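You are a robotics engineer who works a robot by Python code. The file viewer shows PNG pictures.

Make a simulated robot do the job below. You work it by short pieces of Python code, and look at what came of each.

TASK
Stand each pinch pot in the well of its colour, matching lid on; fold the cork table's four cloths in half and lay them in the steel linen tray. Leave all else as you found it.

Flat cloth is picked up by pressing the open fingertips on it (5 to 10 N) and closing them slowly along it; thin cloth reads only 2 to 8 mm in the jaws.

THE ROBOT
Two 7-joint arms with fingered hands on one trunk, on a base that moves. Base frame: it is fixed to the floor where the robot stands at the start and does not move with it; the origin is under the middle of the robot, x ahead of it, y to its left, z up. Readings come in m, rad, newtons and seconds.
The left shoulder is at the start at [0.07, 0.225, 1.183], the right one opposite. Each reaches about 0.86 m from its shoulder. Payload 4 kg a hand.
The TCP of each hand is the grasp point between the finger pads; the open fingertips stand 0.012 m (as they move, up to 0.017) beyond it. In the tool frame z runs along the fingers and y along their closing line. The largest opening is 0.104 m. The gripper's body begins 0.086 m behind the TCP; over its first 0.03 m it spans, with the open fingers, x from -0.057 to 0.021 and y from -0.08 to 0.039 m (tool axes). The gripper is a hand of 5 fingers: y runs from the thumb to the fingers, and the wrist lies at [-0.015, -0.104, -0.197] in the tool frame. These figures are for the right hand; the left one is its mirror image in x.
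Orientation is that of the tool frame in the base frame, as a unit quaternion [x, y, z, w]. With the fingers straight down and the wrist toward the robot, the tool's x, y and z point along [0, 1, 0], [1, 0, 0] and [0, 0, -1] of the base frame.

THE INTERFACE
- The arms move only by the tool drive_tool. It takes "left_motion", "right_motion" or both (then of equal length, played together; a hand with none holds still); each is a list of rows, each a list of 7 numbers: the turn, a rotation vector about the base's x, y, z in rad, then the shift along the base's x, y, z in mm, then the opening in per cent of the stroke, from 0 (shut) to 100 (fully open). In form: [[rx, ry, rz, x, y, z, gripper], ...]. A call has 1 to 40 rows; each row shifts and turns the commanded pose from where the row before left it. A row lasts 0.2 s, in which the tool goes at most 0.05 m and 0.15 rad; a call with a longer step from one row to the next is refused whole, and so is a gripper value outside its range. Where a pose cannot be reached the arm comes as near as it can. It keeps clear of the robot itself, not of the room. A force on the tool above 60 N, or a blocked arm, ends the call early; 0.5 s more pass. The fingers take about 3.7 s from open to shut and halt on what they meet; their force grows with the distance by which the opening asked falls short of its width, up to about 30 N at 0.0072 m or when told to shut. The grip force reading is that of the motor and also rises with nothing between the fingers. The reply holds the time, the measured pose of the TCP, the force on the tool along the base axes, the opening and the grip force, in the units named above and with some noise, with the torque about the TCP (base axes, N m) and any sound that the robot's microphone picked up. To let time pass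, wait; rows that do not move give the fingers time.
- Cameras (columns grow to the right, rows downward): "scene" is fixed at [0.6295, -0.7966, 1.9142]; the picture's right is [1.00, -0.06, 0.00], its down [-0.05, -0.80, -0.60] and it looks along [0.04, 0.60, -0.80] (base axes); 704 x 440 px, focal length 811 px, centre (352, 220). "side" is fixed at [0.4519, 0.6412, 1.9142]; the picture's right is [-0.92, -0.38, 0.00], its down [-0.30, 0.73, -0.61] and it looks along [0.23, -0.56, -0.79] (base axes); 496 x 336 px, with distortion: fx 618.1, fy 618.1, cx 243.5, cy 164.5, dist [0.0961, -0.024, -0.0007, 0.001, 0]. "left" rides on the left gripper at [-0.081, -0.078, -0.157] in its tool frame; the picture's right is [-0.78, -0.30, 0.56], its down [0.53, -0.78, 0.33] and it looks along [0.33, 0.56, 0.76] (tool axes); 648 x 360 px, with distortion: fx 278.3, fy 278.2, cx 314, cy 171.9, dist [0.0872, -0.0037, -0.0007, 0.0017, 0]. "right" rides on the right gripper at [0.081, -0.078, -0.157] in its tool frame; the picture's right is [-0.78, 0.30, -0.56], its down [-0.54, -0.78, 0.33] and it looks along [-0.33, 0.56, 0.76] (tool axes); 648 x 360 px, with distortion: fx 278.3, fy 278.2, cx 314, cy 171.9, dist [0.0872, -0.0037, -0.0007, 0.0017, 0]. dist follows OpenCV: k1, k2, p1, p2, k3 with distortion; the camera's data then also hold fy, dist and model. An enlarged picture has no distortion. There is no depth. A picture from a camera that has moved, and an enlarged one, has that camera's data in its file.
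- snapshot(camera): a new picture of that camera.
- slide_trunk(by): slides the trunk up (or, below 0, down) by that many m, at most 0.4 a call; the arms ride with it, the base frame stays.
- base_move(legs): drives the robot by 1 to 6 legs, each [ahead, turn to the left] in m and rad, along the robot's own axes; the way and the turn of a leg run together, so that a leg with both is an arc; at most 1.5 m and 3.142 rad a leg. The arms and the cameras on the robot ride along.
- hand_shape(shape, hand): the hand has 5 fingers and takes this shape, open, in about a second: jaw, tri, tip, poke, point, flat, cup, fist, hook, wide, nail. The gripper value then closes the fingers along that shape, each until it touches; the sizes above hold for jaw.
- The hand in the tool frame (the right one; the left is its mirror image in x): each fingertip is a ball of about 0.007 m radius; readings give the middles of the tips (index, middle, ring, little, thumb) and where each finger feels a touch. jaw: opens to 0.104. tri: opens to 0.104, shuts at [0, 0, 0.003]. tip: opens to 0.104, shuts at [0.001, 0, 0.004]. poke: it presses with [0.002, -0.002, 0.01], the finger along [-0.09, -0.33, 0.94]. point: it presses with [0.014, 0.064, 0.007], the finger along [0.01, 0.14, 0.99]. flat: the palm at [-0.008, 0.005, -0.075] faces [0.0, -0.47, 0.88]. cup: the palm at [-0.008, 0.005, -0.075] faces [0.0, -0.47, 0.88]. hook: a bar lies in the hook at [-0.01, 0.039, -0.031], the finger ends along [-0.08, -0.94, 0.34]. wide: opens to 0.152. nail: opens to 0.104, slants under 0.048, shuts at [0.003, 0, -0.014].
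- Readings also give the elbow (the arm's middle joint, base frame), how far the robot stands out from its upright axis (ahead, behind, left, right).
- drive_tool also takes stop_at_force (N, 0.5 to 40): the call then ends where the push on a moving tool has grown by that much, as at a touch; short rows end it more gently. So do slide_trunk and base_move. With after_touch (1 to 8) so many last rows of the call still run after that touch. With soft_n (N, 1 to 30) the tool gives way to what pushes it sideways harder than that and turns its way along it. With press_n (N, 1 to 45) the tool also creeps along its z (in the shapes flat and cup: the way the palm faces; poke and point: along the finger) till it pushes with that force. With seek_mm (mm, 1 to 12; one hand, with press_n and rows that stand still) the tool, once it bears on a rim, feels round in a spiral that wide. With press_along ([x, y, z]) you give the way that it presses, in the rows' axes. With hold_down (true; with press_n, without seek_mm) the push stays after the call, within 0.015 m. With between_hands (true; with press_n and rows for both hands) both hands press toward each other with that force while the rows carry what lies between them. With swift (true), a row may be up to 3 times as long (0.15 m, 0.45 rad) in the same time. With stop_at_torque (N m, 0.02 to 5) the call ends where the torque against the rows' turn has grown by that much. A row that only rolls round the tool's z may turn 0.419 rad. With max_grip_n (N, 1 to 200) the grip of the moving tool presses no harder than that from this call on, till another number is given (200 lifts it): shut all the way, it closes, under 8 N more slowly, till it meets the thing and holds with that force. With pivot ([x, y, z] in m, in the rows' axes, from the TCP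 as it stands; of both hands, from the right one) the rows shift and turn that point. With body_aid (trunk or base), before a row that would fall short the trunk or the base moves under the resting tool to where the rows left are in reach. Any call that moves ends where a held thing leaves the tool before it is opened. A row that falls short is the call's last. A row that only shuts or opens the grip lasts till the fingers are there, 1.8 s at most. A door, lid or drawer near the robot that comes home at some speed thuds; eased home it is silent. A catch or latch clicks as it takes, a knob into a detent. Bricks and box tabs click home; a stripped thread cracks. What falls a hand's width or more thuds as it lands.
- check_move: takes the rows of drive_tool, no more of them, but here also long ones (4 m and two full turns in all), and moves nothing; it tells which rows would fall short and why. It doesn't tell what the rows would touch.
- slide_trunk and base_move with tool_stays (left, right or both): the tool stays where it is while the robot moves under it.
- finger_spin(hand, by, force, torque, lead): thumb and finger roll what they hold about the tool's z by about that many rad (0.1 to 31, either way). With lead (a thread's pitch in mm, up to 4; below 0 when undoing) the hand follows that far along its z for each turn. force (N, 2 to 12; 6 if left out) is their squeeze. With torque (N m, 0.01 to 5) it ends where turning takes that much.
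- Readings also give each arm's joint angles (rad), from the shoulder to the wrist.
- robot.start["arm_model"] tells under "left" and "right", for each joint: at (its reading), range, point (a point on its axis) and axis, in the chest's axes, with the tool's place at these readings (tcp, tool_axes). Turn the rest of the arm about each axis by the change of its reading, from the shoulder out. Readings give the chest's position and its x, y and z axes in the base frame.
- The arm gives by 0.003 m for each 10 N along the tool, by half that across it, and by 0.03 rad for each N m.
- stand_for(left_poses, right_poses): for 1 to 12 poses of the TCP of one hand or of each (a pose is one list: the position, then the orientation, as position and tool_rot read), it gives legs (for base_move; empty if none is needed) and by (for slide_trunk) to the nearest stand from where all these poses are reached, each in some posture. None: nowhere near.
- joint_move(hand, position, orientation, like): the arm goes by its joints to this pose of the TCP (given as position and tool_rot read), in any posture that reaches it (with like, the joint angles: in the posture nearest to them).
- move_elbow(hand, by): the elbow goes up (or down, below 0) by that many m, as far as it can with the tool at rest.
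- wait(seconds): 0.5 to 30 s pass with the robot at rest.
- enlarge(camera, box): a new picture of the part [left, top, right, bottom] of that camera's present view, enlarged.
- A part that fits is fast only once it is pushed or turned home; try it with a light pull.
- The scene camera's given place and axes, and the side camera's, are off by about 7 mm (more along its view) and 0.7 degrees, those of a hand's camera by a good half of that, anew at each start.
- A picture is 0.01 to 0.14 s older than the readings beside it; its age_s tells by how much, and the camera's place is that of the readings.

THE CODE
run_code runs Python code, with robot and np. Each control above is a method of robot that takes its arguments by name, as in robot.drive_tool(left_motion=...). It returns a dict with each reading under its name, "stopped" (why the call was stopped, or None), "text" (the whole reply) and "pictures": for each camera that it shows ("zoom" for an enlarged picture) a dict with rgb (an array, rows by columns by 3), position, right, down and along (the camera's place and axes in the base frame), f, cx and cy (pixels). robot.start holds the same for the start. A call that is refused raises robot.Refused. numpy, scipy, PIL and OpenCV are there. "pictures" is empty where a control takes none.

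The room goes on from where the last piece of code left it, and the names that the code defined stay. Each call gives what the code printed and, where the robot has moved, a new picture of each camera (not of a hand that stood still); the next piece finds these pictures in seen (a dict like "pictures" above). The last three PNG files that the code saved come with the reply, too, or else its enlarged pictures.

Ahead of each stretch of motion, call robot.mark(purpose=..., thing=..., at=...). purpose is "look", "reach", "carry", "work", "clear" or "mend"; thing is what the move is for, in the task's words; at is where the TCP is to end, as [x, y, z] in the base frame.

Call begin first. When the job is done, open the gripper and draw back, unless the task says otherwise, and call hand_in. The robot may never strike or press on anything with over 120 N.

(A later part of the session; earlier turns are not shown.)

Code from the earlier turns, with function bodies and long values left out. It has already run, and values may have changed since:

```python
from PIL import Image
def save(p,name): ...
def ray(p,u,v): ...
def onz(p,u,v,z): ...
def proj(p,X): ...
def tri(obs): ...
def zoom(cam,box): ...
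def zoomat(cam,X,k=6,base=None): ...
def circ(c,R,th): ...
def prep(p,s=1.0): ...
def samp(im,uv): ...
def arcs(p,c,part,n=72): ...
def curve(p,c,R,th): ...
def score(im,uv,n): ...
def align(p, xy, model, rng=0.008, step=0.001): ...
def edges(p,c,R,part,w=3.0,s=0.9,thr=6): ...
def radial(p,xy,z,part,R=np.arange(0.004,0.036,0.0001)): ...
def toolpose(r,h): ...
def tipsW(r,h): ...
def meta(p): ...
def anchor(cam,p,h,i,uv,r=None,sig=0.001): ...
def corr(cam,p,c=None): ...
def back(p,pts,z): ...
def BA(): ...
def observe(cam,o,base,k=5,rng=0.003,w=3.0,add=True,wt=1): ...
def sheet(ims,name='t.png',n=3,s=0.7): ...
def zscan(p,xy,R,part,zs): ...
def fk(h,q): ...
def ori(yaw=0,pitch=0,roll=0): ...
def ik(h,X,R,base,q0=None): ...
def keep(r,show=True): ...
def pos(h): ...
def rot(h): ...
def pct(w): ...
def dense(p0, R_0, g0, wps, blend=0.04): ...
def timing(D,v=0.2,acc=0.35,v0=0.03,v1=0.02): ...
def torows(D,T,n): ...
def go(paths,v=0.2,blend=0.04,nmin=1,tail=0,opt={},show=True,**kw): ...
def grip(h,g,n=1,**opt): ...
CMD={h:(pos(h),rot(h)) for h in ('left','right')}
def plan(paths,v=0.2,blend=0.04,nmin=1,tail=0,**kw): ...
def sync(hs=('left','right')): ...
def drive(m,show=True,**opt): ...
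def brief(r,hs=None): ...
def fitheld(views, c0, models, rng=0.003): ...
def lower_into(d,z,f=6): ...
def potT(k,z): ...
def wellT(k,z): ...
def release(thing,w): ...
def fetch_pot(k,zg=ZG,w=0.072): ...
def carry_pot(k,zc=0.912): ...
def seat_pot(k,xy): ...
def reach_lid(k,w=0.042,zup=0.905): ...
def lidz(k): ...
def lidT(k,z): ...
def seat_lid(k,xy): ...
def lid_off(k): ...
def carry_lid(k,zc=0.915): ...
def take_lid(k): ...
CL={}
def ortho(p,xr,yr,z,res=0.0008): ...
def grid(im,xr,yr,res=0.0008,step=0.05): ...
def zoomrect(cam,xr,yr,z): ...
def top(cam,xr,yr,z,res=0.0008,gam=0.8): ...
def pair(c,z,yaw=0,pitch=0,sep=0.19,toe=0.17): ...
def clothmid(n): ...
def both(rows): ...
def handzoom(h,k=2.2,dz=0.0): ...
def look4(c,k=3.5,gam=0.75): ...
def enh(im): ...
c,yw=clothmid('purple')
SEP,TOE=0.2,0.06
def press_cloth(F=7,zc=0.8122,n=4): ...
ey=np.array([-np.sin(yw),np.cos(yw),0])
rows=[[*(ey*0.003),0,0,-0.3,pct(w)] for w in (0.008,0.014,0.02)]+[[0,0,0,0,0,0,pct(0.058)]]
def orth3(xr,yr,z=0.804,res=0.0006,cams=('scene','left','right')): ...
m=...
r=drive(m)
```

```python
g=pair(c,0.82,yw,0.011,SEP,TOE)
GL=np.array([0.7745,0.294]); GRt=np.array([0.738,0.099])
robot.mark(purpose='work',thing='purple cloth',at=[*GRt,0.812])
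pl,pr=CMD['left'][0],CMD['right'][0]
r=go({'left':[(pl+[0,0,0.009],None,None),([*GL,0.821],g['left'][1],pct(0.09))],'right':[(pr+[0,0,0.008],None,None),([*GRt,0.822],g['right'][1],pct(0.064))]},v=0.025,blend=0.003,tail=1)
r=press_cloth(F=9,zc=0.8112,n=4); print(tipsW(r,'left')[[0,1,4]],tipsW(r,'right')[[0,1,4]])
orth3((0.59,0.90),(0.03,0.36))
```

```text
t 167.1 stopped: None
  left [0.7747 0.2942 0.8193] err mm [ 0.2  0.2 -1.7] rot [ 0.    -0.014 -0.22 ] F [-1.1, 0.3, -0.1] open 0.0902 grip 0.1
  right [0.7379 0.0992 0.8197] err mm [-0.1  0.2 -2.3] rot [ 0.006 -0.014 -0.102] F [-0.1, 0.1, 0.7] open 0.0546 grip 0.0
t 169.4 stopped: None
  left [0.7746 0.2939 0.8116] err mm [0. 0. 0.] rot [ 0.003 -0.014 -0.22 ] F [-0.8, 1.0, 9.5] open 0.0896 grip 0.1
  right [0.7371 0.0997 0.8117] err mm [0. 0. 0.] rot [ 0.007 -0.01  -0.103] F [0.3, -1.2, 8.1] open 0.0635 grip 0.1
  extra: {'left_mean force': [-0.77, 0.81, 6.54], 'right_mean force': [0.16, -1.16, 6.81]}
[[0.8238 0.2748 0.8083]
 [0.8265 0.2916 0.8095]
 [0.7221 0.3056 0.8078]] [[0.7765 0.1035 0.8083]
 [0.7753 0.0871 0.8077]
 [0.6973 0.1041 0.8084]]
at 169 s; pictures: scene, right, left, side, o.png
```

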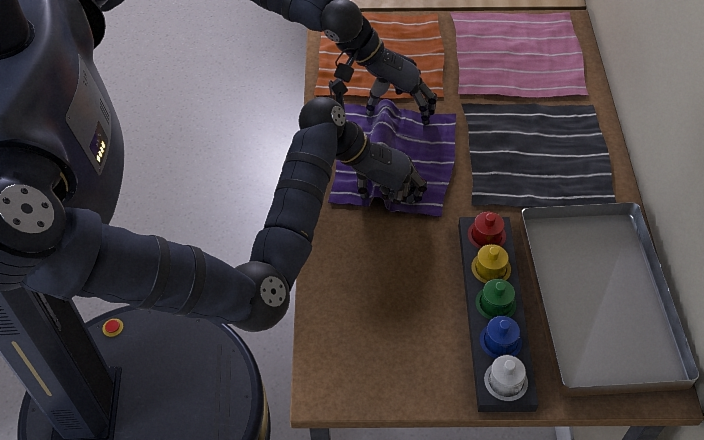

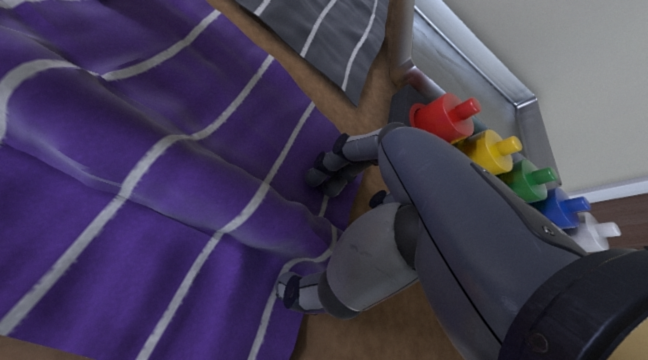

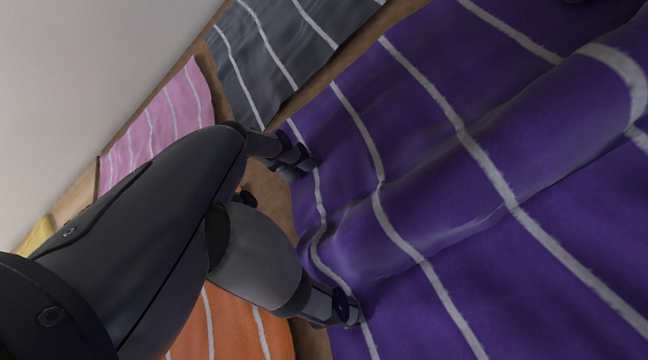

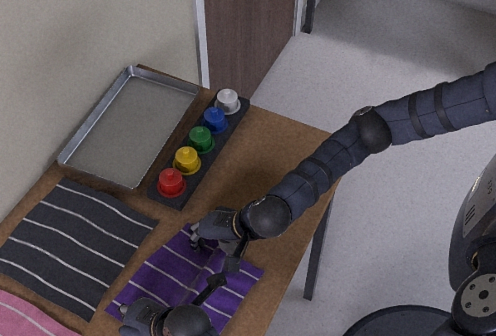

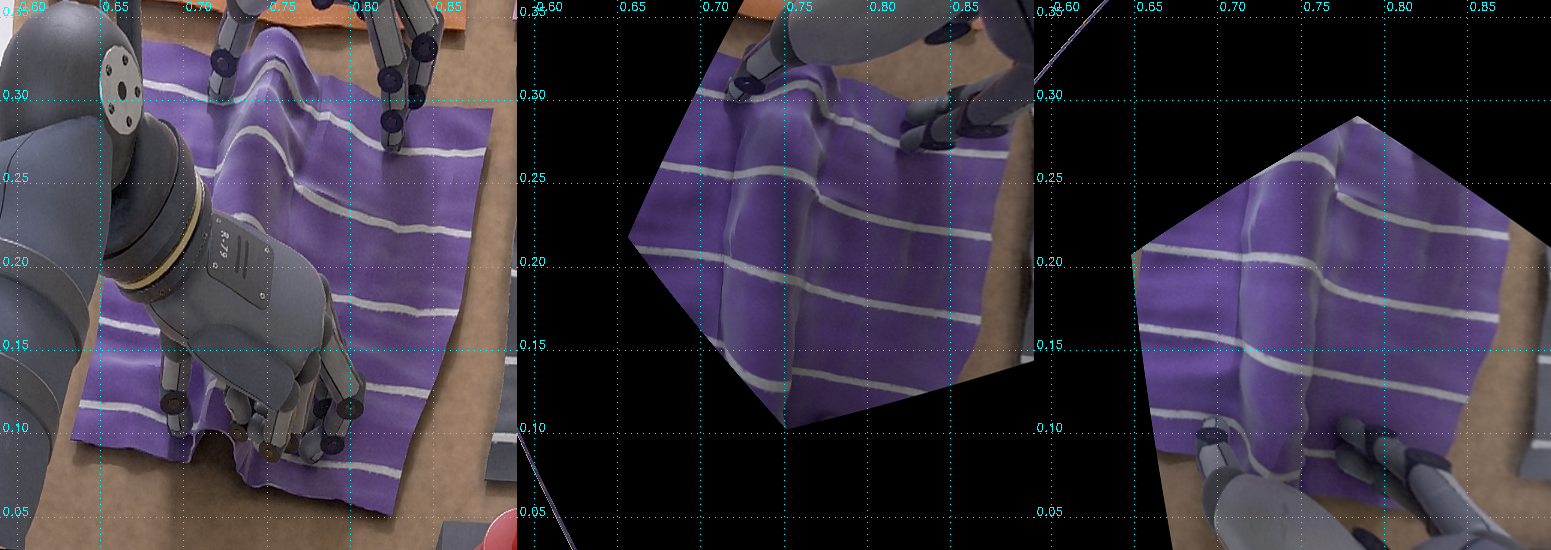

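```python
r=drive(both([[0,0,0,0,0,0,0]]*3)); print(tipsW(r,'left')[[0,1,4]],tipsW(r,'right')[[0,1,4]])
look4([*c,0.82]); orth3((0.59,0.90),(0.03,0.36))
```

```text
t 172.7 stopped: None
  left [0.7742 0.2917 0.8108] err mm [-0.4 -2.2 -0.8] rot [ 0.   -0.02 -0.22] F [0.3, 0.3, 5.5] open 0.0149 grip 30.6
  right [0.7367 0.0996 0.8105] err mm [-0.4 -0.1 -1.2] rot [ 0.007 -0.016 -0.102] F [-1.8, 2.1, 4.5] open 0.0024 grip 30.3
  extra: {'left_mean force': [-0.36, 0.36, 7.62], 'right_mean force': [-0.21, -0.64, 7.12]}
[[0.7792 0.2842 0.808 ]
 [0.7856 0.299  0.8126]
 [0.7691 0.2943 0.8131]] [[0.7363 0.1073 0.8075]
 [0.739  0.0901 0.8112]
 [0.7259 0.1006 0.8086]]
at 174 s; pictures: scene, right, left, side, t.png, o.png
```

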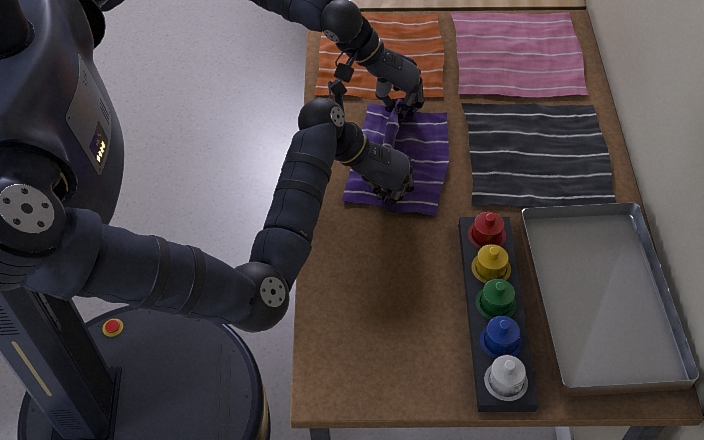

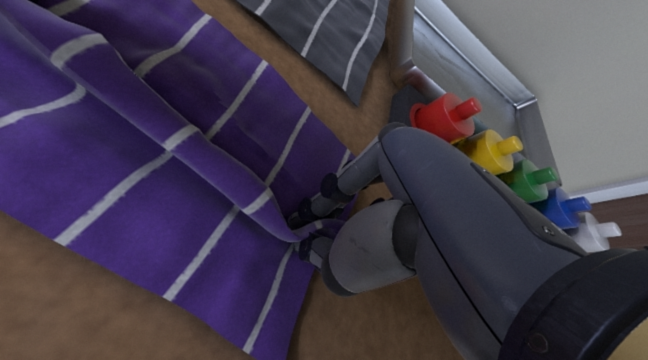

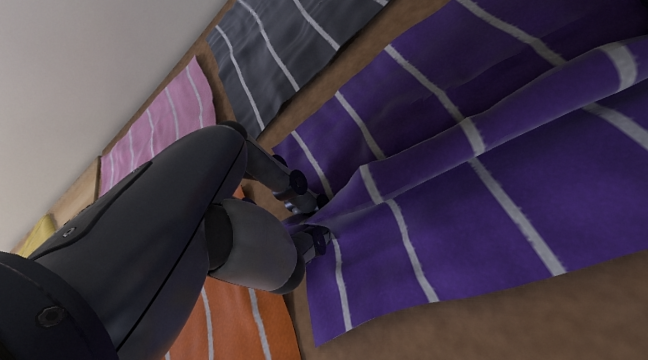

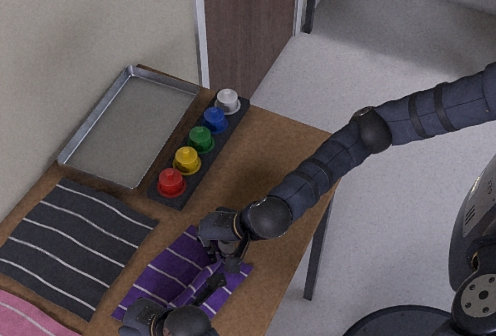

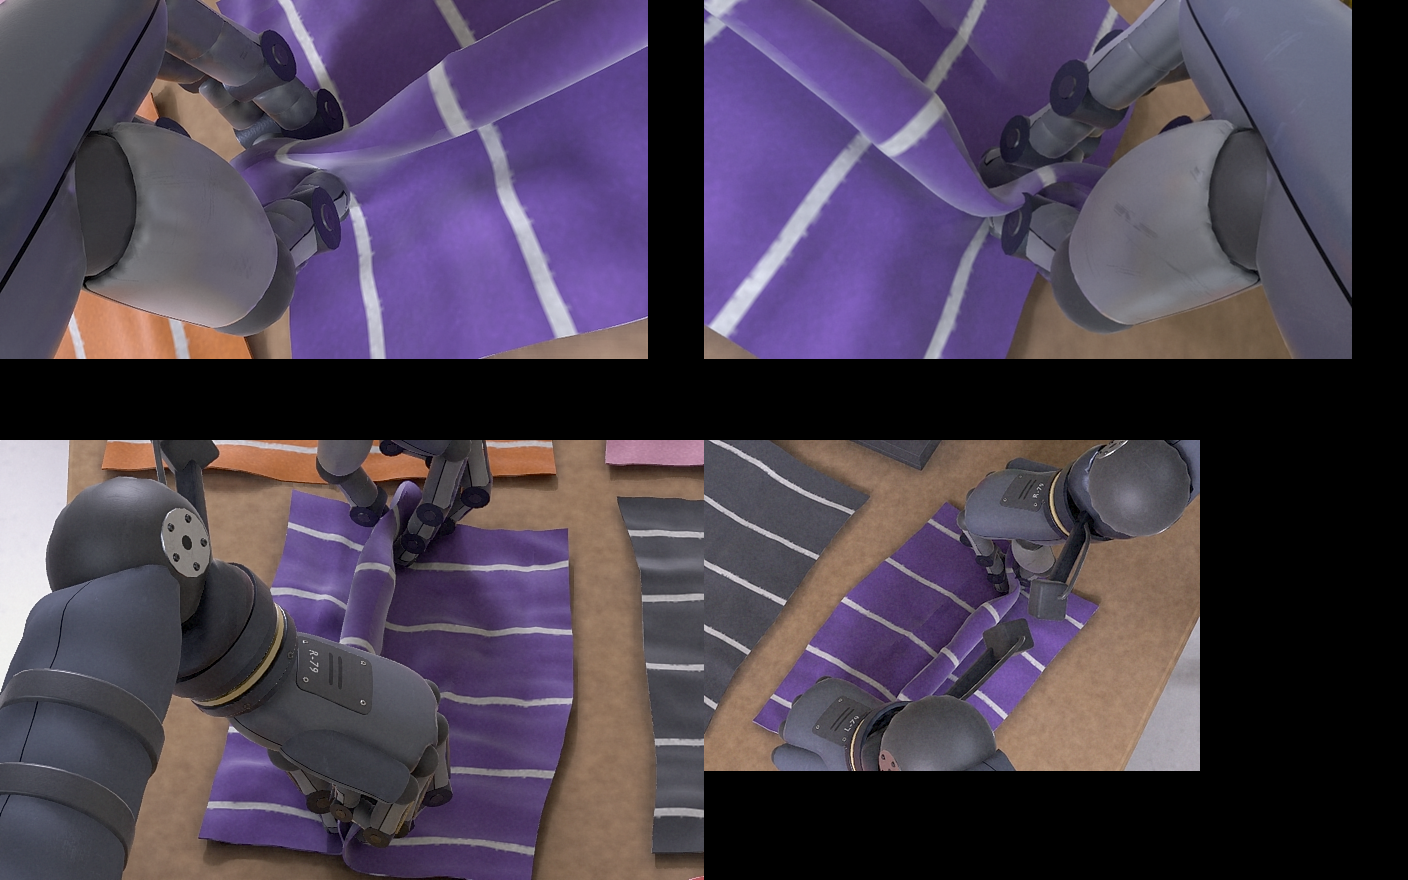

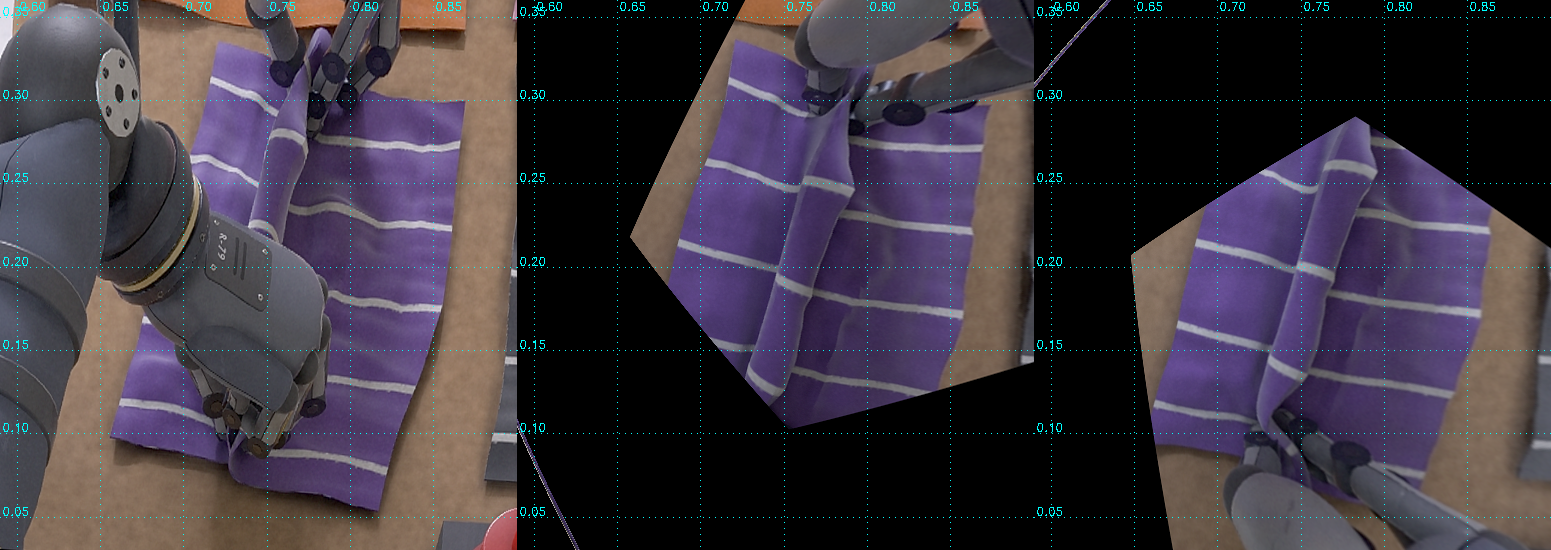

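```python
robot.mark(purpose='mend',thing='purple cloth',at=[*pos('right')[:2],0.812])
r=drive(both([[0,0,0,0,0,3,0],[0,0,0,0,0,2,pct(0.006)],[0,0,0,0,0,0.5,pct(0.012)],[0,0,0,0,0,0,pct(0.022)]]))
sync()
r=drive(both([[0,0,0,0,0,-1.5,pct(0.022)]]*2+[[0,0,0,0,0,0,pct(0.022)]]*3),press_n=6); print(r['left_fingertips'],r['right_fingertips'])
r=drive(both([[0,0,0,0,0,0,100]]*3)); print(r['left_fingertips'],r['right_fingertips'])
orth3((0.59,0.90),(0.03,0.36))
```

```text
t 175.5 stopped: None
  left [0.7745 0.2939 0.8126] err mm [-0.1  0.  -4.5] rot [ 0.001 -0.013 -0.22 ] F [-0.1, -1.2, 0.6] open 0.0242 grip 12.4
  right [0.7375 0.0995 0.8129] err mm [ 0.4 -0.2 -4.3] rot [ 0.006 -0.014 -0.103] F [1.9, -0.6, 1.8] open 0.021 grip 0.1
t 176.3 stopped: stopped in row 2 (left hand): the held thing left the tool; the commanded pose is now the measured one
  left [0.7748 0.294  0.8124] err mm [0. 0. 0.] rot [ 0.    -0.014 -0.22 ] F [0.0, 0.0, -0.1] open 0.0208 grip 0.0
  right [0.7377 0.0996 0.8126] err mm [0. 0. 0.] rot [ 0.004 -0.013 -0.103] F [0.9, -1.1, 2.0] open 0.021 grip 0.1
  extra: {'stopped in row 2 (left hand)': 'the held thing left the tool; the commanded pose is now the measured one'}
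[[-0.0086, 0.0179, 0.0039], [0.0094, 0.0187, 0.004], [0.025, -0.0067, -0.0558], [0.0364, -0.0098, -0.0623], [-0.0005, -0.018, 0.0025]] [[0.009, 0.0178, 0.0043], [-0.008, 0.0176, 0.0043], [-0.0248, -0.0072, -0.0564], [-0.0362, -0.0074, -0.0616], [0.0, -0.0187, 0.0026]]
t 181.9 stopped: None
  left [0.7746 0.2941 0.8118] err mm [-0.2  0.1 -0.6] rot [ 0.    -0.014 -0.22 ] F [-0.2, -0.2, -0.7] open 0.0984 grip 0.0
  right [0.7376 0.0997 0.8126] err mm [-0.1  0.1  0. ] rot [ 0.006 -0.014 -0.103] F [0.8, -1.0, 1.7] open 0.0963 grip 0.0
  extra: {'left_mean force': [-0.21, -0.15, -0.69], 'right_mean force': [0.94, -1.03, 1.75]}
[[-0.0091, 0.0583, 0.0024], [0.0085, 0.059, 0.004], [0.025, -0.0067, -0.0558], [0.0364, -0.0098, -0.0623], [0.0006, -0.0596, 0.0013]] [[0.0088, 0.0552, 0.0042], [-0.0101, 0.0589, 0.0045], [-0.0248, -0.0072, -0.0564], [-0.0362, -0.0074, -0.0616], [0.0005, -0.0593, 0.0014]]
at 182 s; pictures: scene, right, left, side, o.png
```

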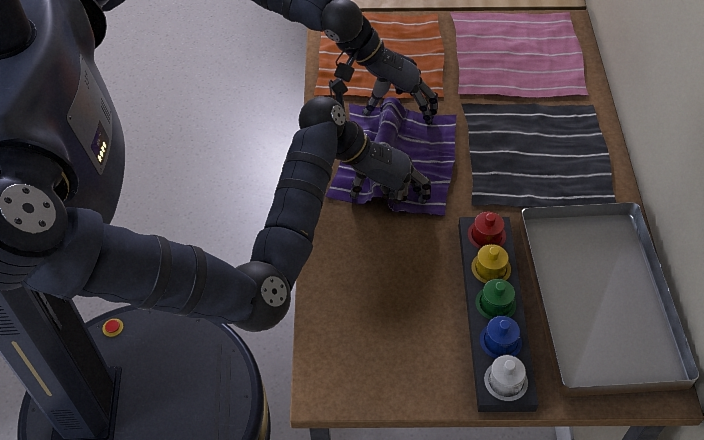

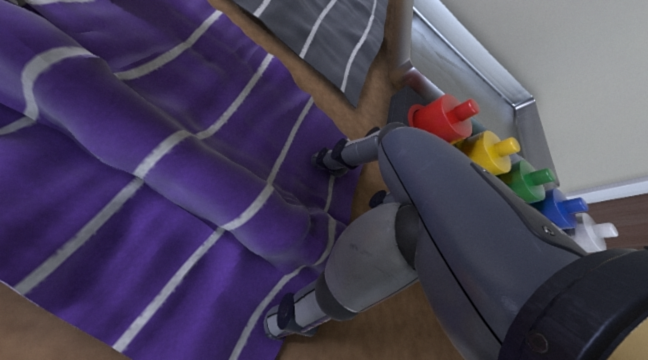

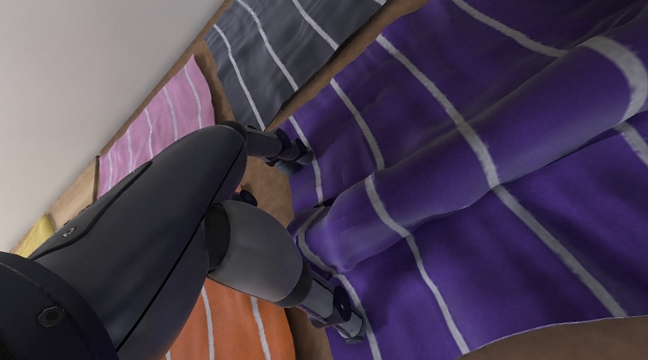

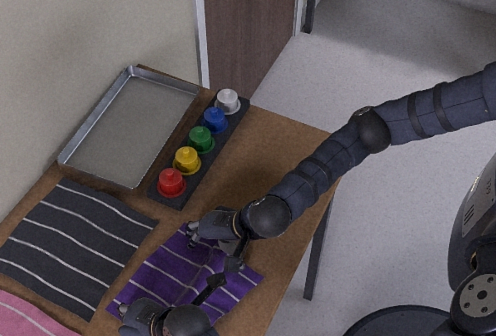

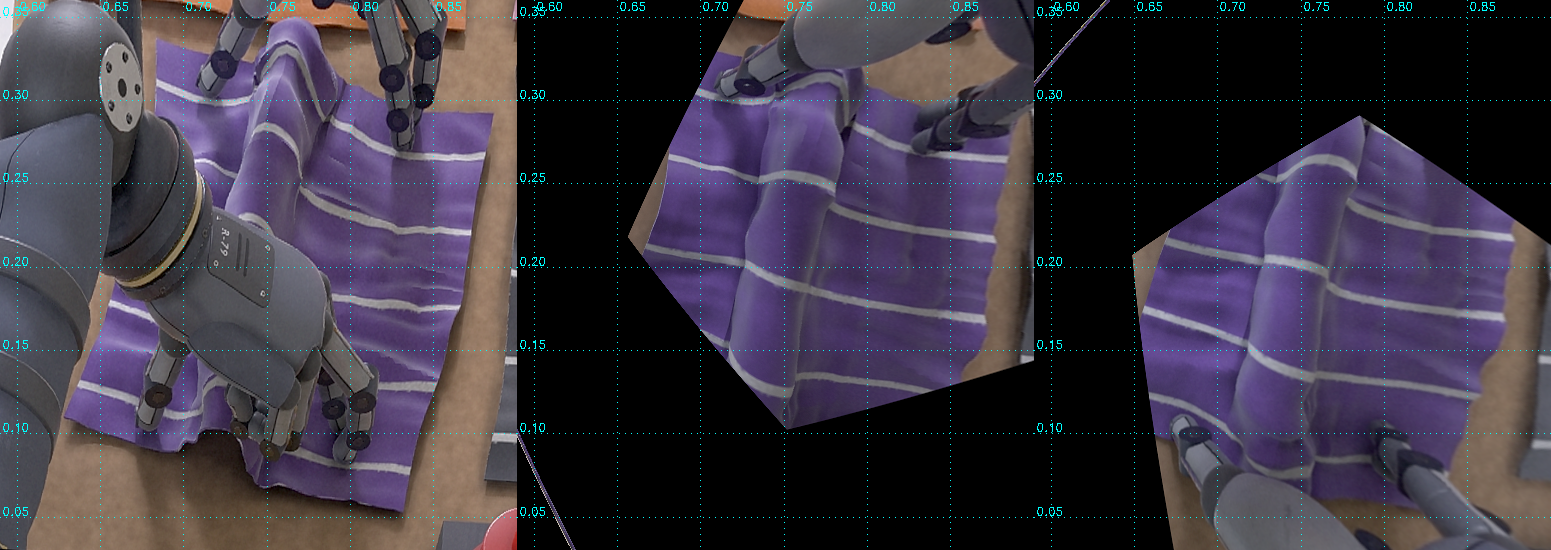

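```python
ey=np.array([-np.sin(yw),np.cos(yw),0]); ex=np.array([np.cos(yw),np.sin(yw),0])
rows=[[*(-ey*0.07/3),0,0,0.7,100]]*3+[[0,0,0,0,0,0,100]]*3
r=drive(both(rows),press_n=4.5)
assert not r['stopped']
print(tipsW(r,'left')[[0,1,4]],tipsW(r,'right')[[0,1,4]])
r=drive(both([[0,0,0,*(-ex*d),100] for d in (2,3.5,4.5,4.5,4.5,4.5,4.5,4.5,3.5,2)]),press_n=4.5)
orth3((0.57,0.90),(0.03,0.36))
```

```text
t 186.0 stopped: None
  left [0.7749 0.2937 0.8134] err mm [0. 0. 0.] rot [-0.006 -0.079 -0.22 ] F [-0.4, -0.8, 4.3] open 0.0974 grip 0.0
  right [0.7368 0.0995 0.8139] err mm [0. 0. 0.] rot [ 0.    -0.082 -0.1  ] F [-0.7, 0.8, 3.1] open 0.0946 grip 0.1
  extra: {'left_mean force': [-0.21, -1.07, 5.48], 'right_mean force': [0.3, 0.47, 5.41]}
[[0.8298 0.2721 0.8156]
 [0.8345 0.2891 0.8141]
 [0.7171 0.3072 0.8074]] [[0.7945 0.1026 0.8158]
 [0.7946 0.0835 0.8142]
 [0.6783 0.1048 0.8084]]
t 188.6 stopped: None
  left [0.739  0.2993 0.8127] err mm [0. 0. 0.] rot [-0.006 -0.082 -0.22 ] F [5.7, -1.5, 6.3] open 0.0974 grip 0.1
  right [0.7017 0.1047 0.8149] err mm [0. 0. 0.] rot [ 0.    -0.082 -0.1  ] F [3.2, -1.5, 4.6] open 0.0909 grip 0.1
  extra: {'left_touch': [None, None, None, None, [-0.0014, -0.0601, 0.0077]]}
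at 189 s; pictures: scene, right, left, side, o.png
```

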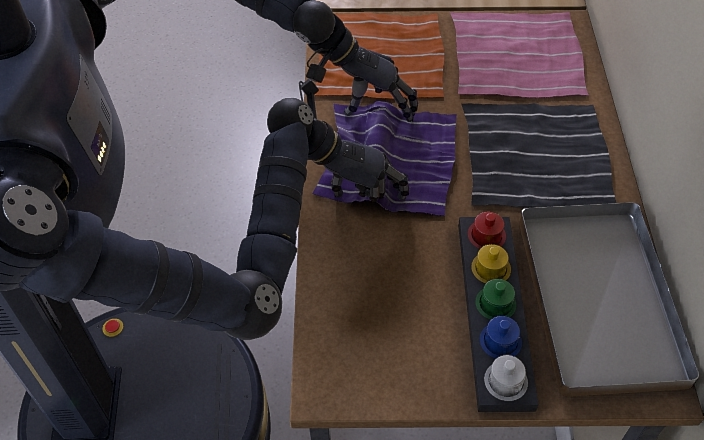

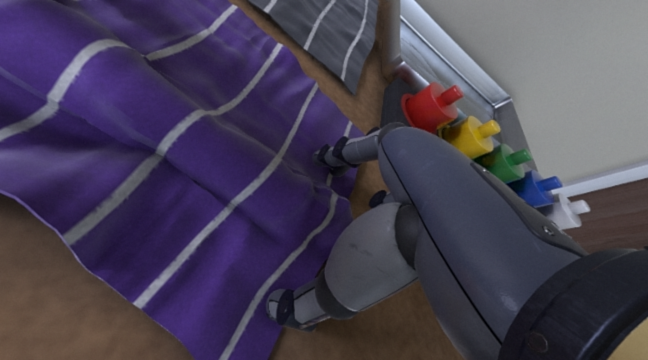

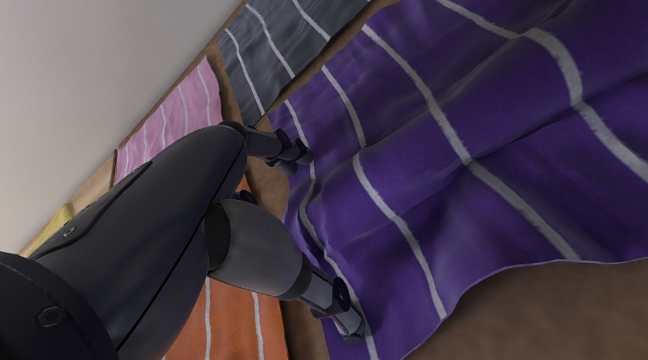

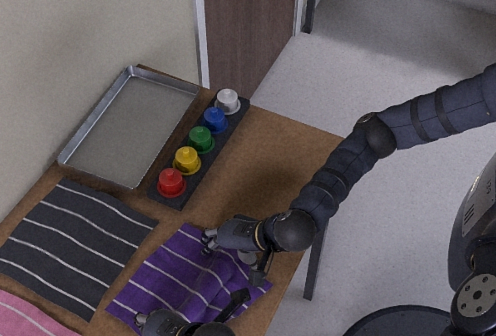

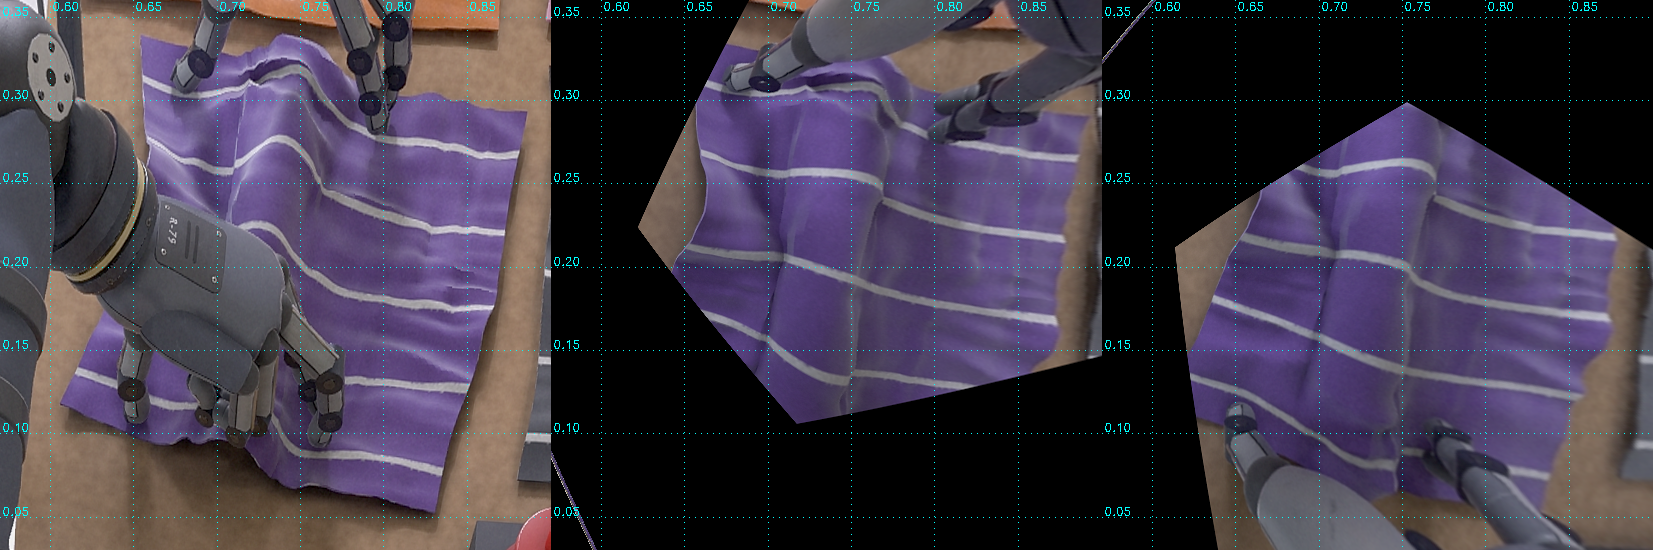

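```python
m={'right_motion':[[0,0,0,-0.2*d,-d,0,100] for d in (3,4.5,4.5,4,2)],'left_motion':[[0,0,0,0.2*d,d,0,100] for d in (1,1.3,1.3,1,0.5)]}
r=drive(m,press_n=4.5)
r=drive(both([[0,0,0,0,0,4,100],[0,0,0,0,0,6,97],[0,0,0,0,0,4,94]]))
orth3((0.57,0.90),(0.03,0.36))
```

```text
t 192.5 stopped: None
  left [0.7385 0.3033 0.8123] err mm [0. 0. 0.] rot [-0.007 -0.081 -0.217] F [1.7, -3.4, 3.5] open 0.0974 grip 0.2
  right [0.6962 0.0882 0.8142] err mm [0. 0. 0.] rot [ 0.003 -0.082 -0.103] F [-0.2, 1.9, 3.4] open 0.092 grip 0.0
t 193.7 stopped: None
  left [0.7386 0.3047 0.8238] err mm [ 0.1  1.4 -2.5] rot [-0.006 -0.085 -0.22 ] F [0.2, -1.7, -2.6] open 0.0974 grip 0.0
  right [0.696  0.0873 0.8265] err mm [-0.2 -0.9 -1.7] rot [-0.001 -0.086 -0.1  ] F [1.1, -0.9, -0.3] open 0.095 grip 0.1
at 194 s; pictures: scene, right, left, side, o.png
```

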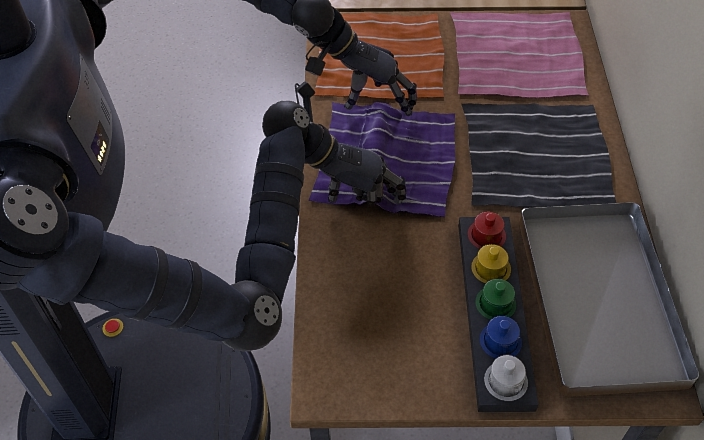

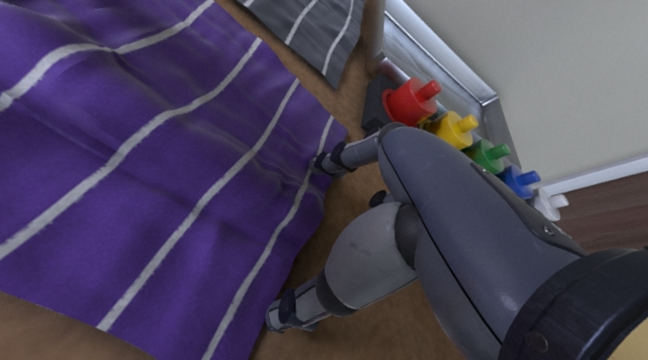

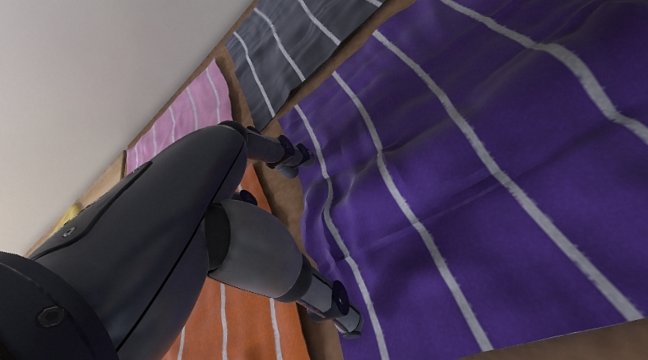

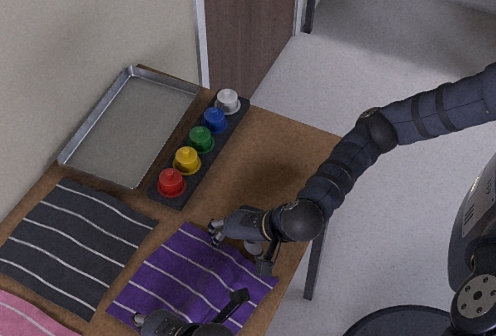

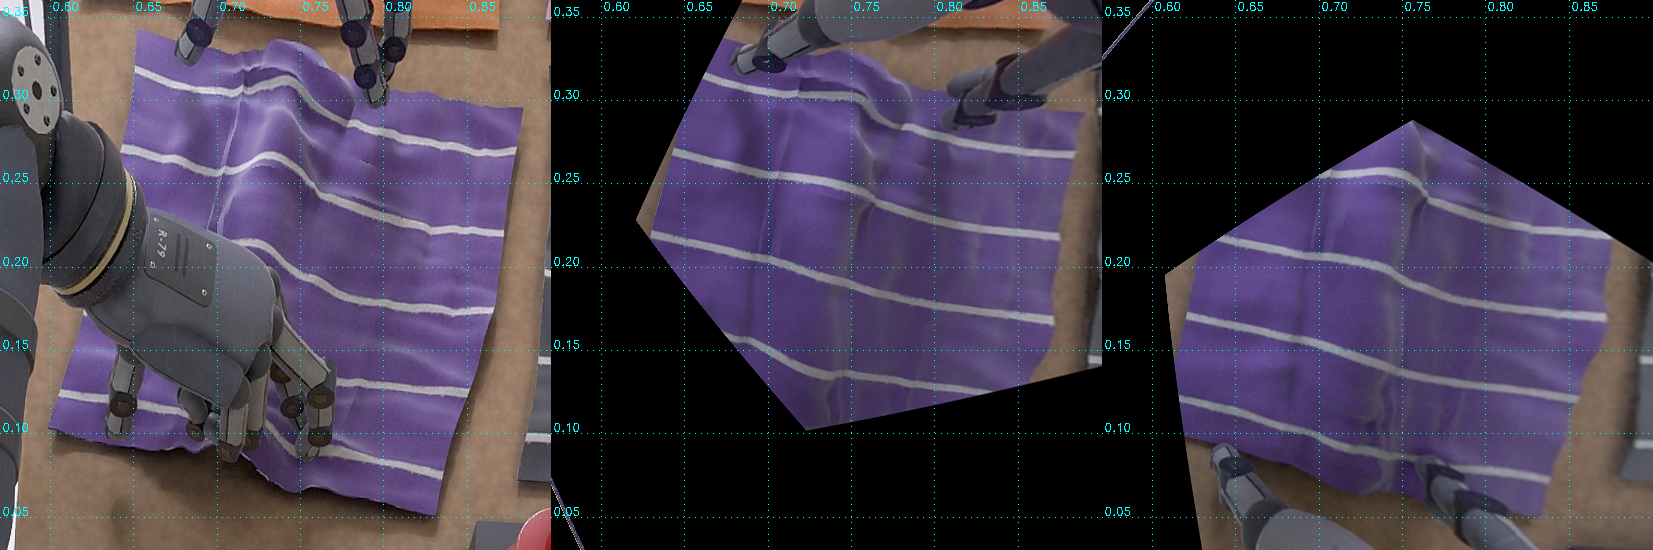

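```python
CL['purple']=np.array([[0.651,0.342],[0.883,0.296],[0.831,0.051],[0.599,0.103]])
c,yw=clothmid('purple'); print(c,yw)
g=pair(c,0.83,yw,0.011,SEP,TOE)
robot.mark(purpose='work',thing='purple cloth',at=[*g['right'][0][:2],0.812])
r=go({h:[((CMD[h][0]+g[h][0])/2+[0,0,0.014],None,pct(0.078)),(g[h][0],g[h][1],pct(0.063))] for h in g},v=0.04,blend=0.01,tail=1)
r=press_cloth(F=8,zc=0.8112,n=4); print(tipsW(r,'left')[[0,1,4]],tipsW(r,'right')[[0,1,4]])
orth3((0.57,0.90),(0.03,0.36))
```

```text
[0.741 0.198] -0.21165766724861715
t 195.5 stopped: None
  left [0.7613 0.2974 0.8273] err mm [-0.7  1.6 -2.7] rot [-0.006 -0.014 -0.268] F [-0.5, 0.5, -0.1] open 0.0608 grip 0.0
  right [0.7208 0.0993 0.8283] err mm [ 0.8 -0.9 -1.7] rot [-0.003 -0.014 -0.144] F [0.3, 0.1, 0.4] open 0.0618 grip 0.0
t 198.4 stopped: None
  left [0.7614 0.2966 0.8125] err mm [0. 0. 0.] rot [-0.003 -0.011 -0.268] F [-0.5, -0.5, 7.5] open 0.065 grip 0.0
  right [0.7208 0.0997 0.8116] err mm [0. 0. 0.] rot [ 0.    -0.014 -0.147] F [1.2, 0.0, 9.2] open 0.0616 grip 0.0
  extra: {'left_mean force': [-0.31, -0.42, 6.77], 'right_mean force': [0.75, 0.56, 6.67]}
[[0.7961 0.2773 0.809 ]
 [0.8006 0.2945 0.8087]
 [0.7245 0.3081 0.8088]] [[0.7602 0.1032 0.8085]
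 [0.7587 0.0851 0.8079]
 [0.6823 0.1056 0.8085]]
at 198 s; pictures: scene, right, left, side, o.png
```

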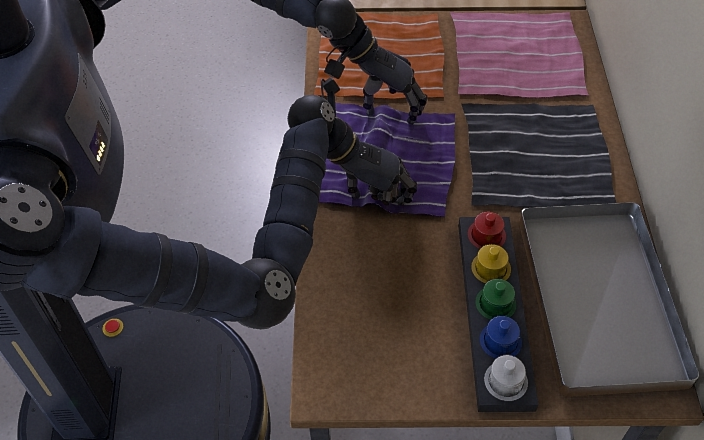

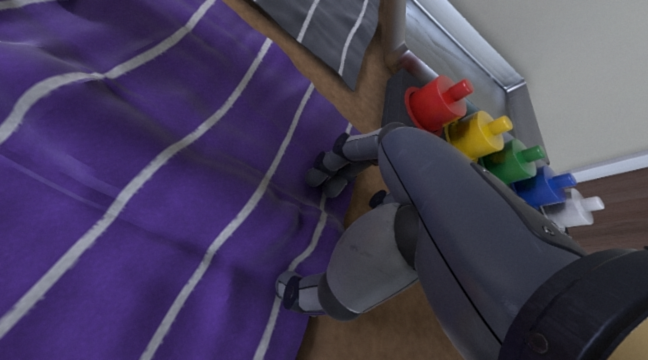

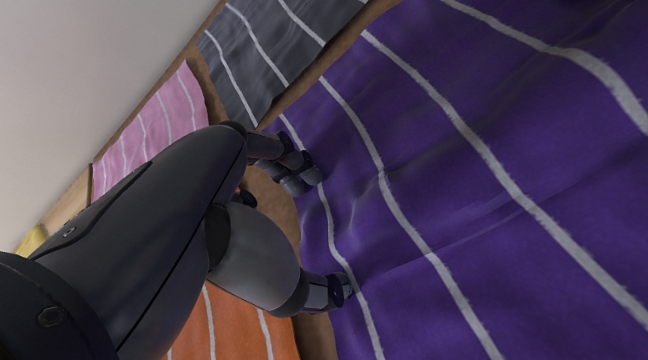

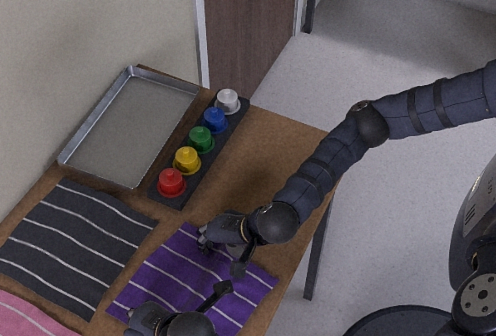

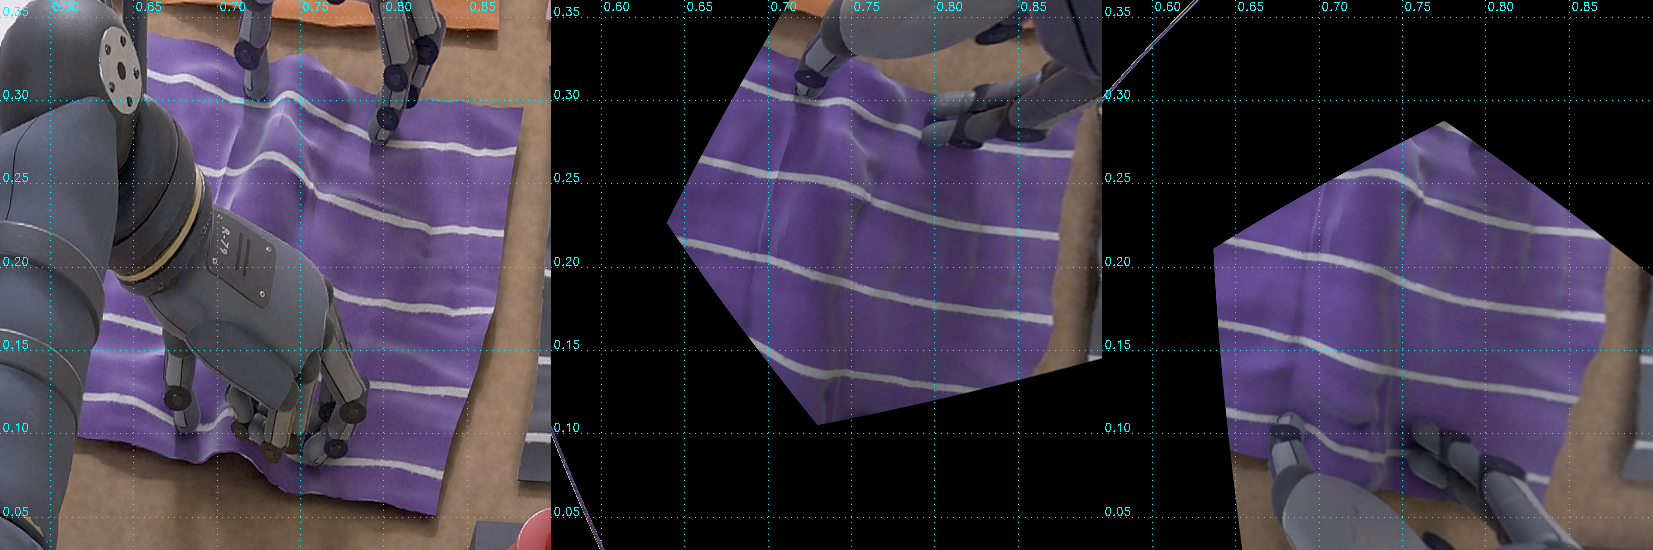

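```python
r=drive(both([[0,0,0,0,0,0,0]]*3)); print(tipsW(r,'left')[[0,1,4]],tipsW(r,'right')[[0,1,4]])
look4([*c,0.82]); orth3((0.57,0.90),(0.03,0.36))
```

```text
t 201.9 stopped: None
  left [0.7613 0.2962 0.8114] err mm [-0.1 -0.4 -1.1] rot [-0.006 -0.014 -0.268] F [-0.7, -0.5, 6.1] open 0.0029 grip 30.1
  right [0.7207 0.0983 0.811 ] err mm [-0.1 -1.4 -0.6] rot [ 0.001 -0.013 -0.156] F [0.1, -1.3, 7.2] open 0.0 grip 29.5
  extra: {'left_mean force': [0.35, -0.48, 6.74], 'right_mean force': [0.01, -0.59, 7.25]}
[[0.7562 0.2888 0.8096]
 [0.7608 0.3069 0.8118]
 [0.7456 0.3007 0.8106]] [[0.7204 0.106  0.8084]
 [0.7166 0.0897 0.8094]
 [0.7078 0.1028 0.8095]]
at 202 s; pictures: scene, right, left, side, t.png, o.png
```

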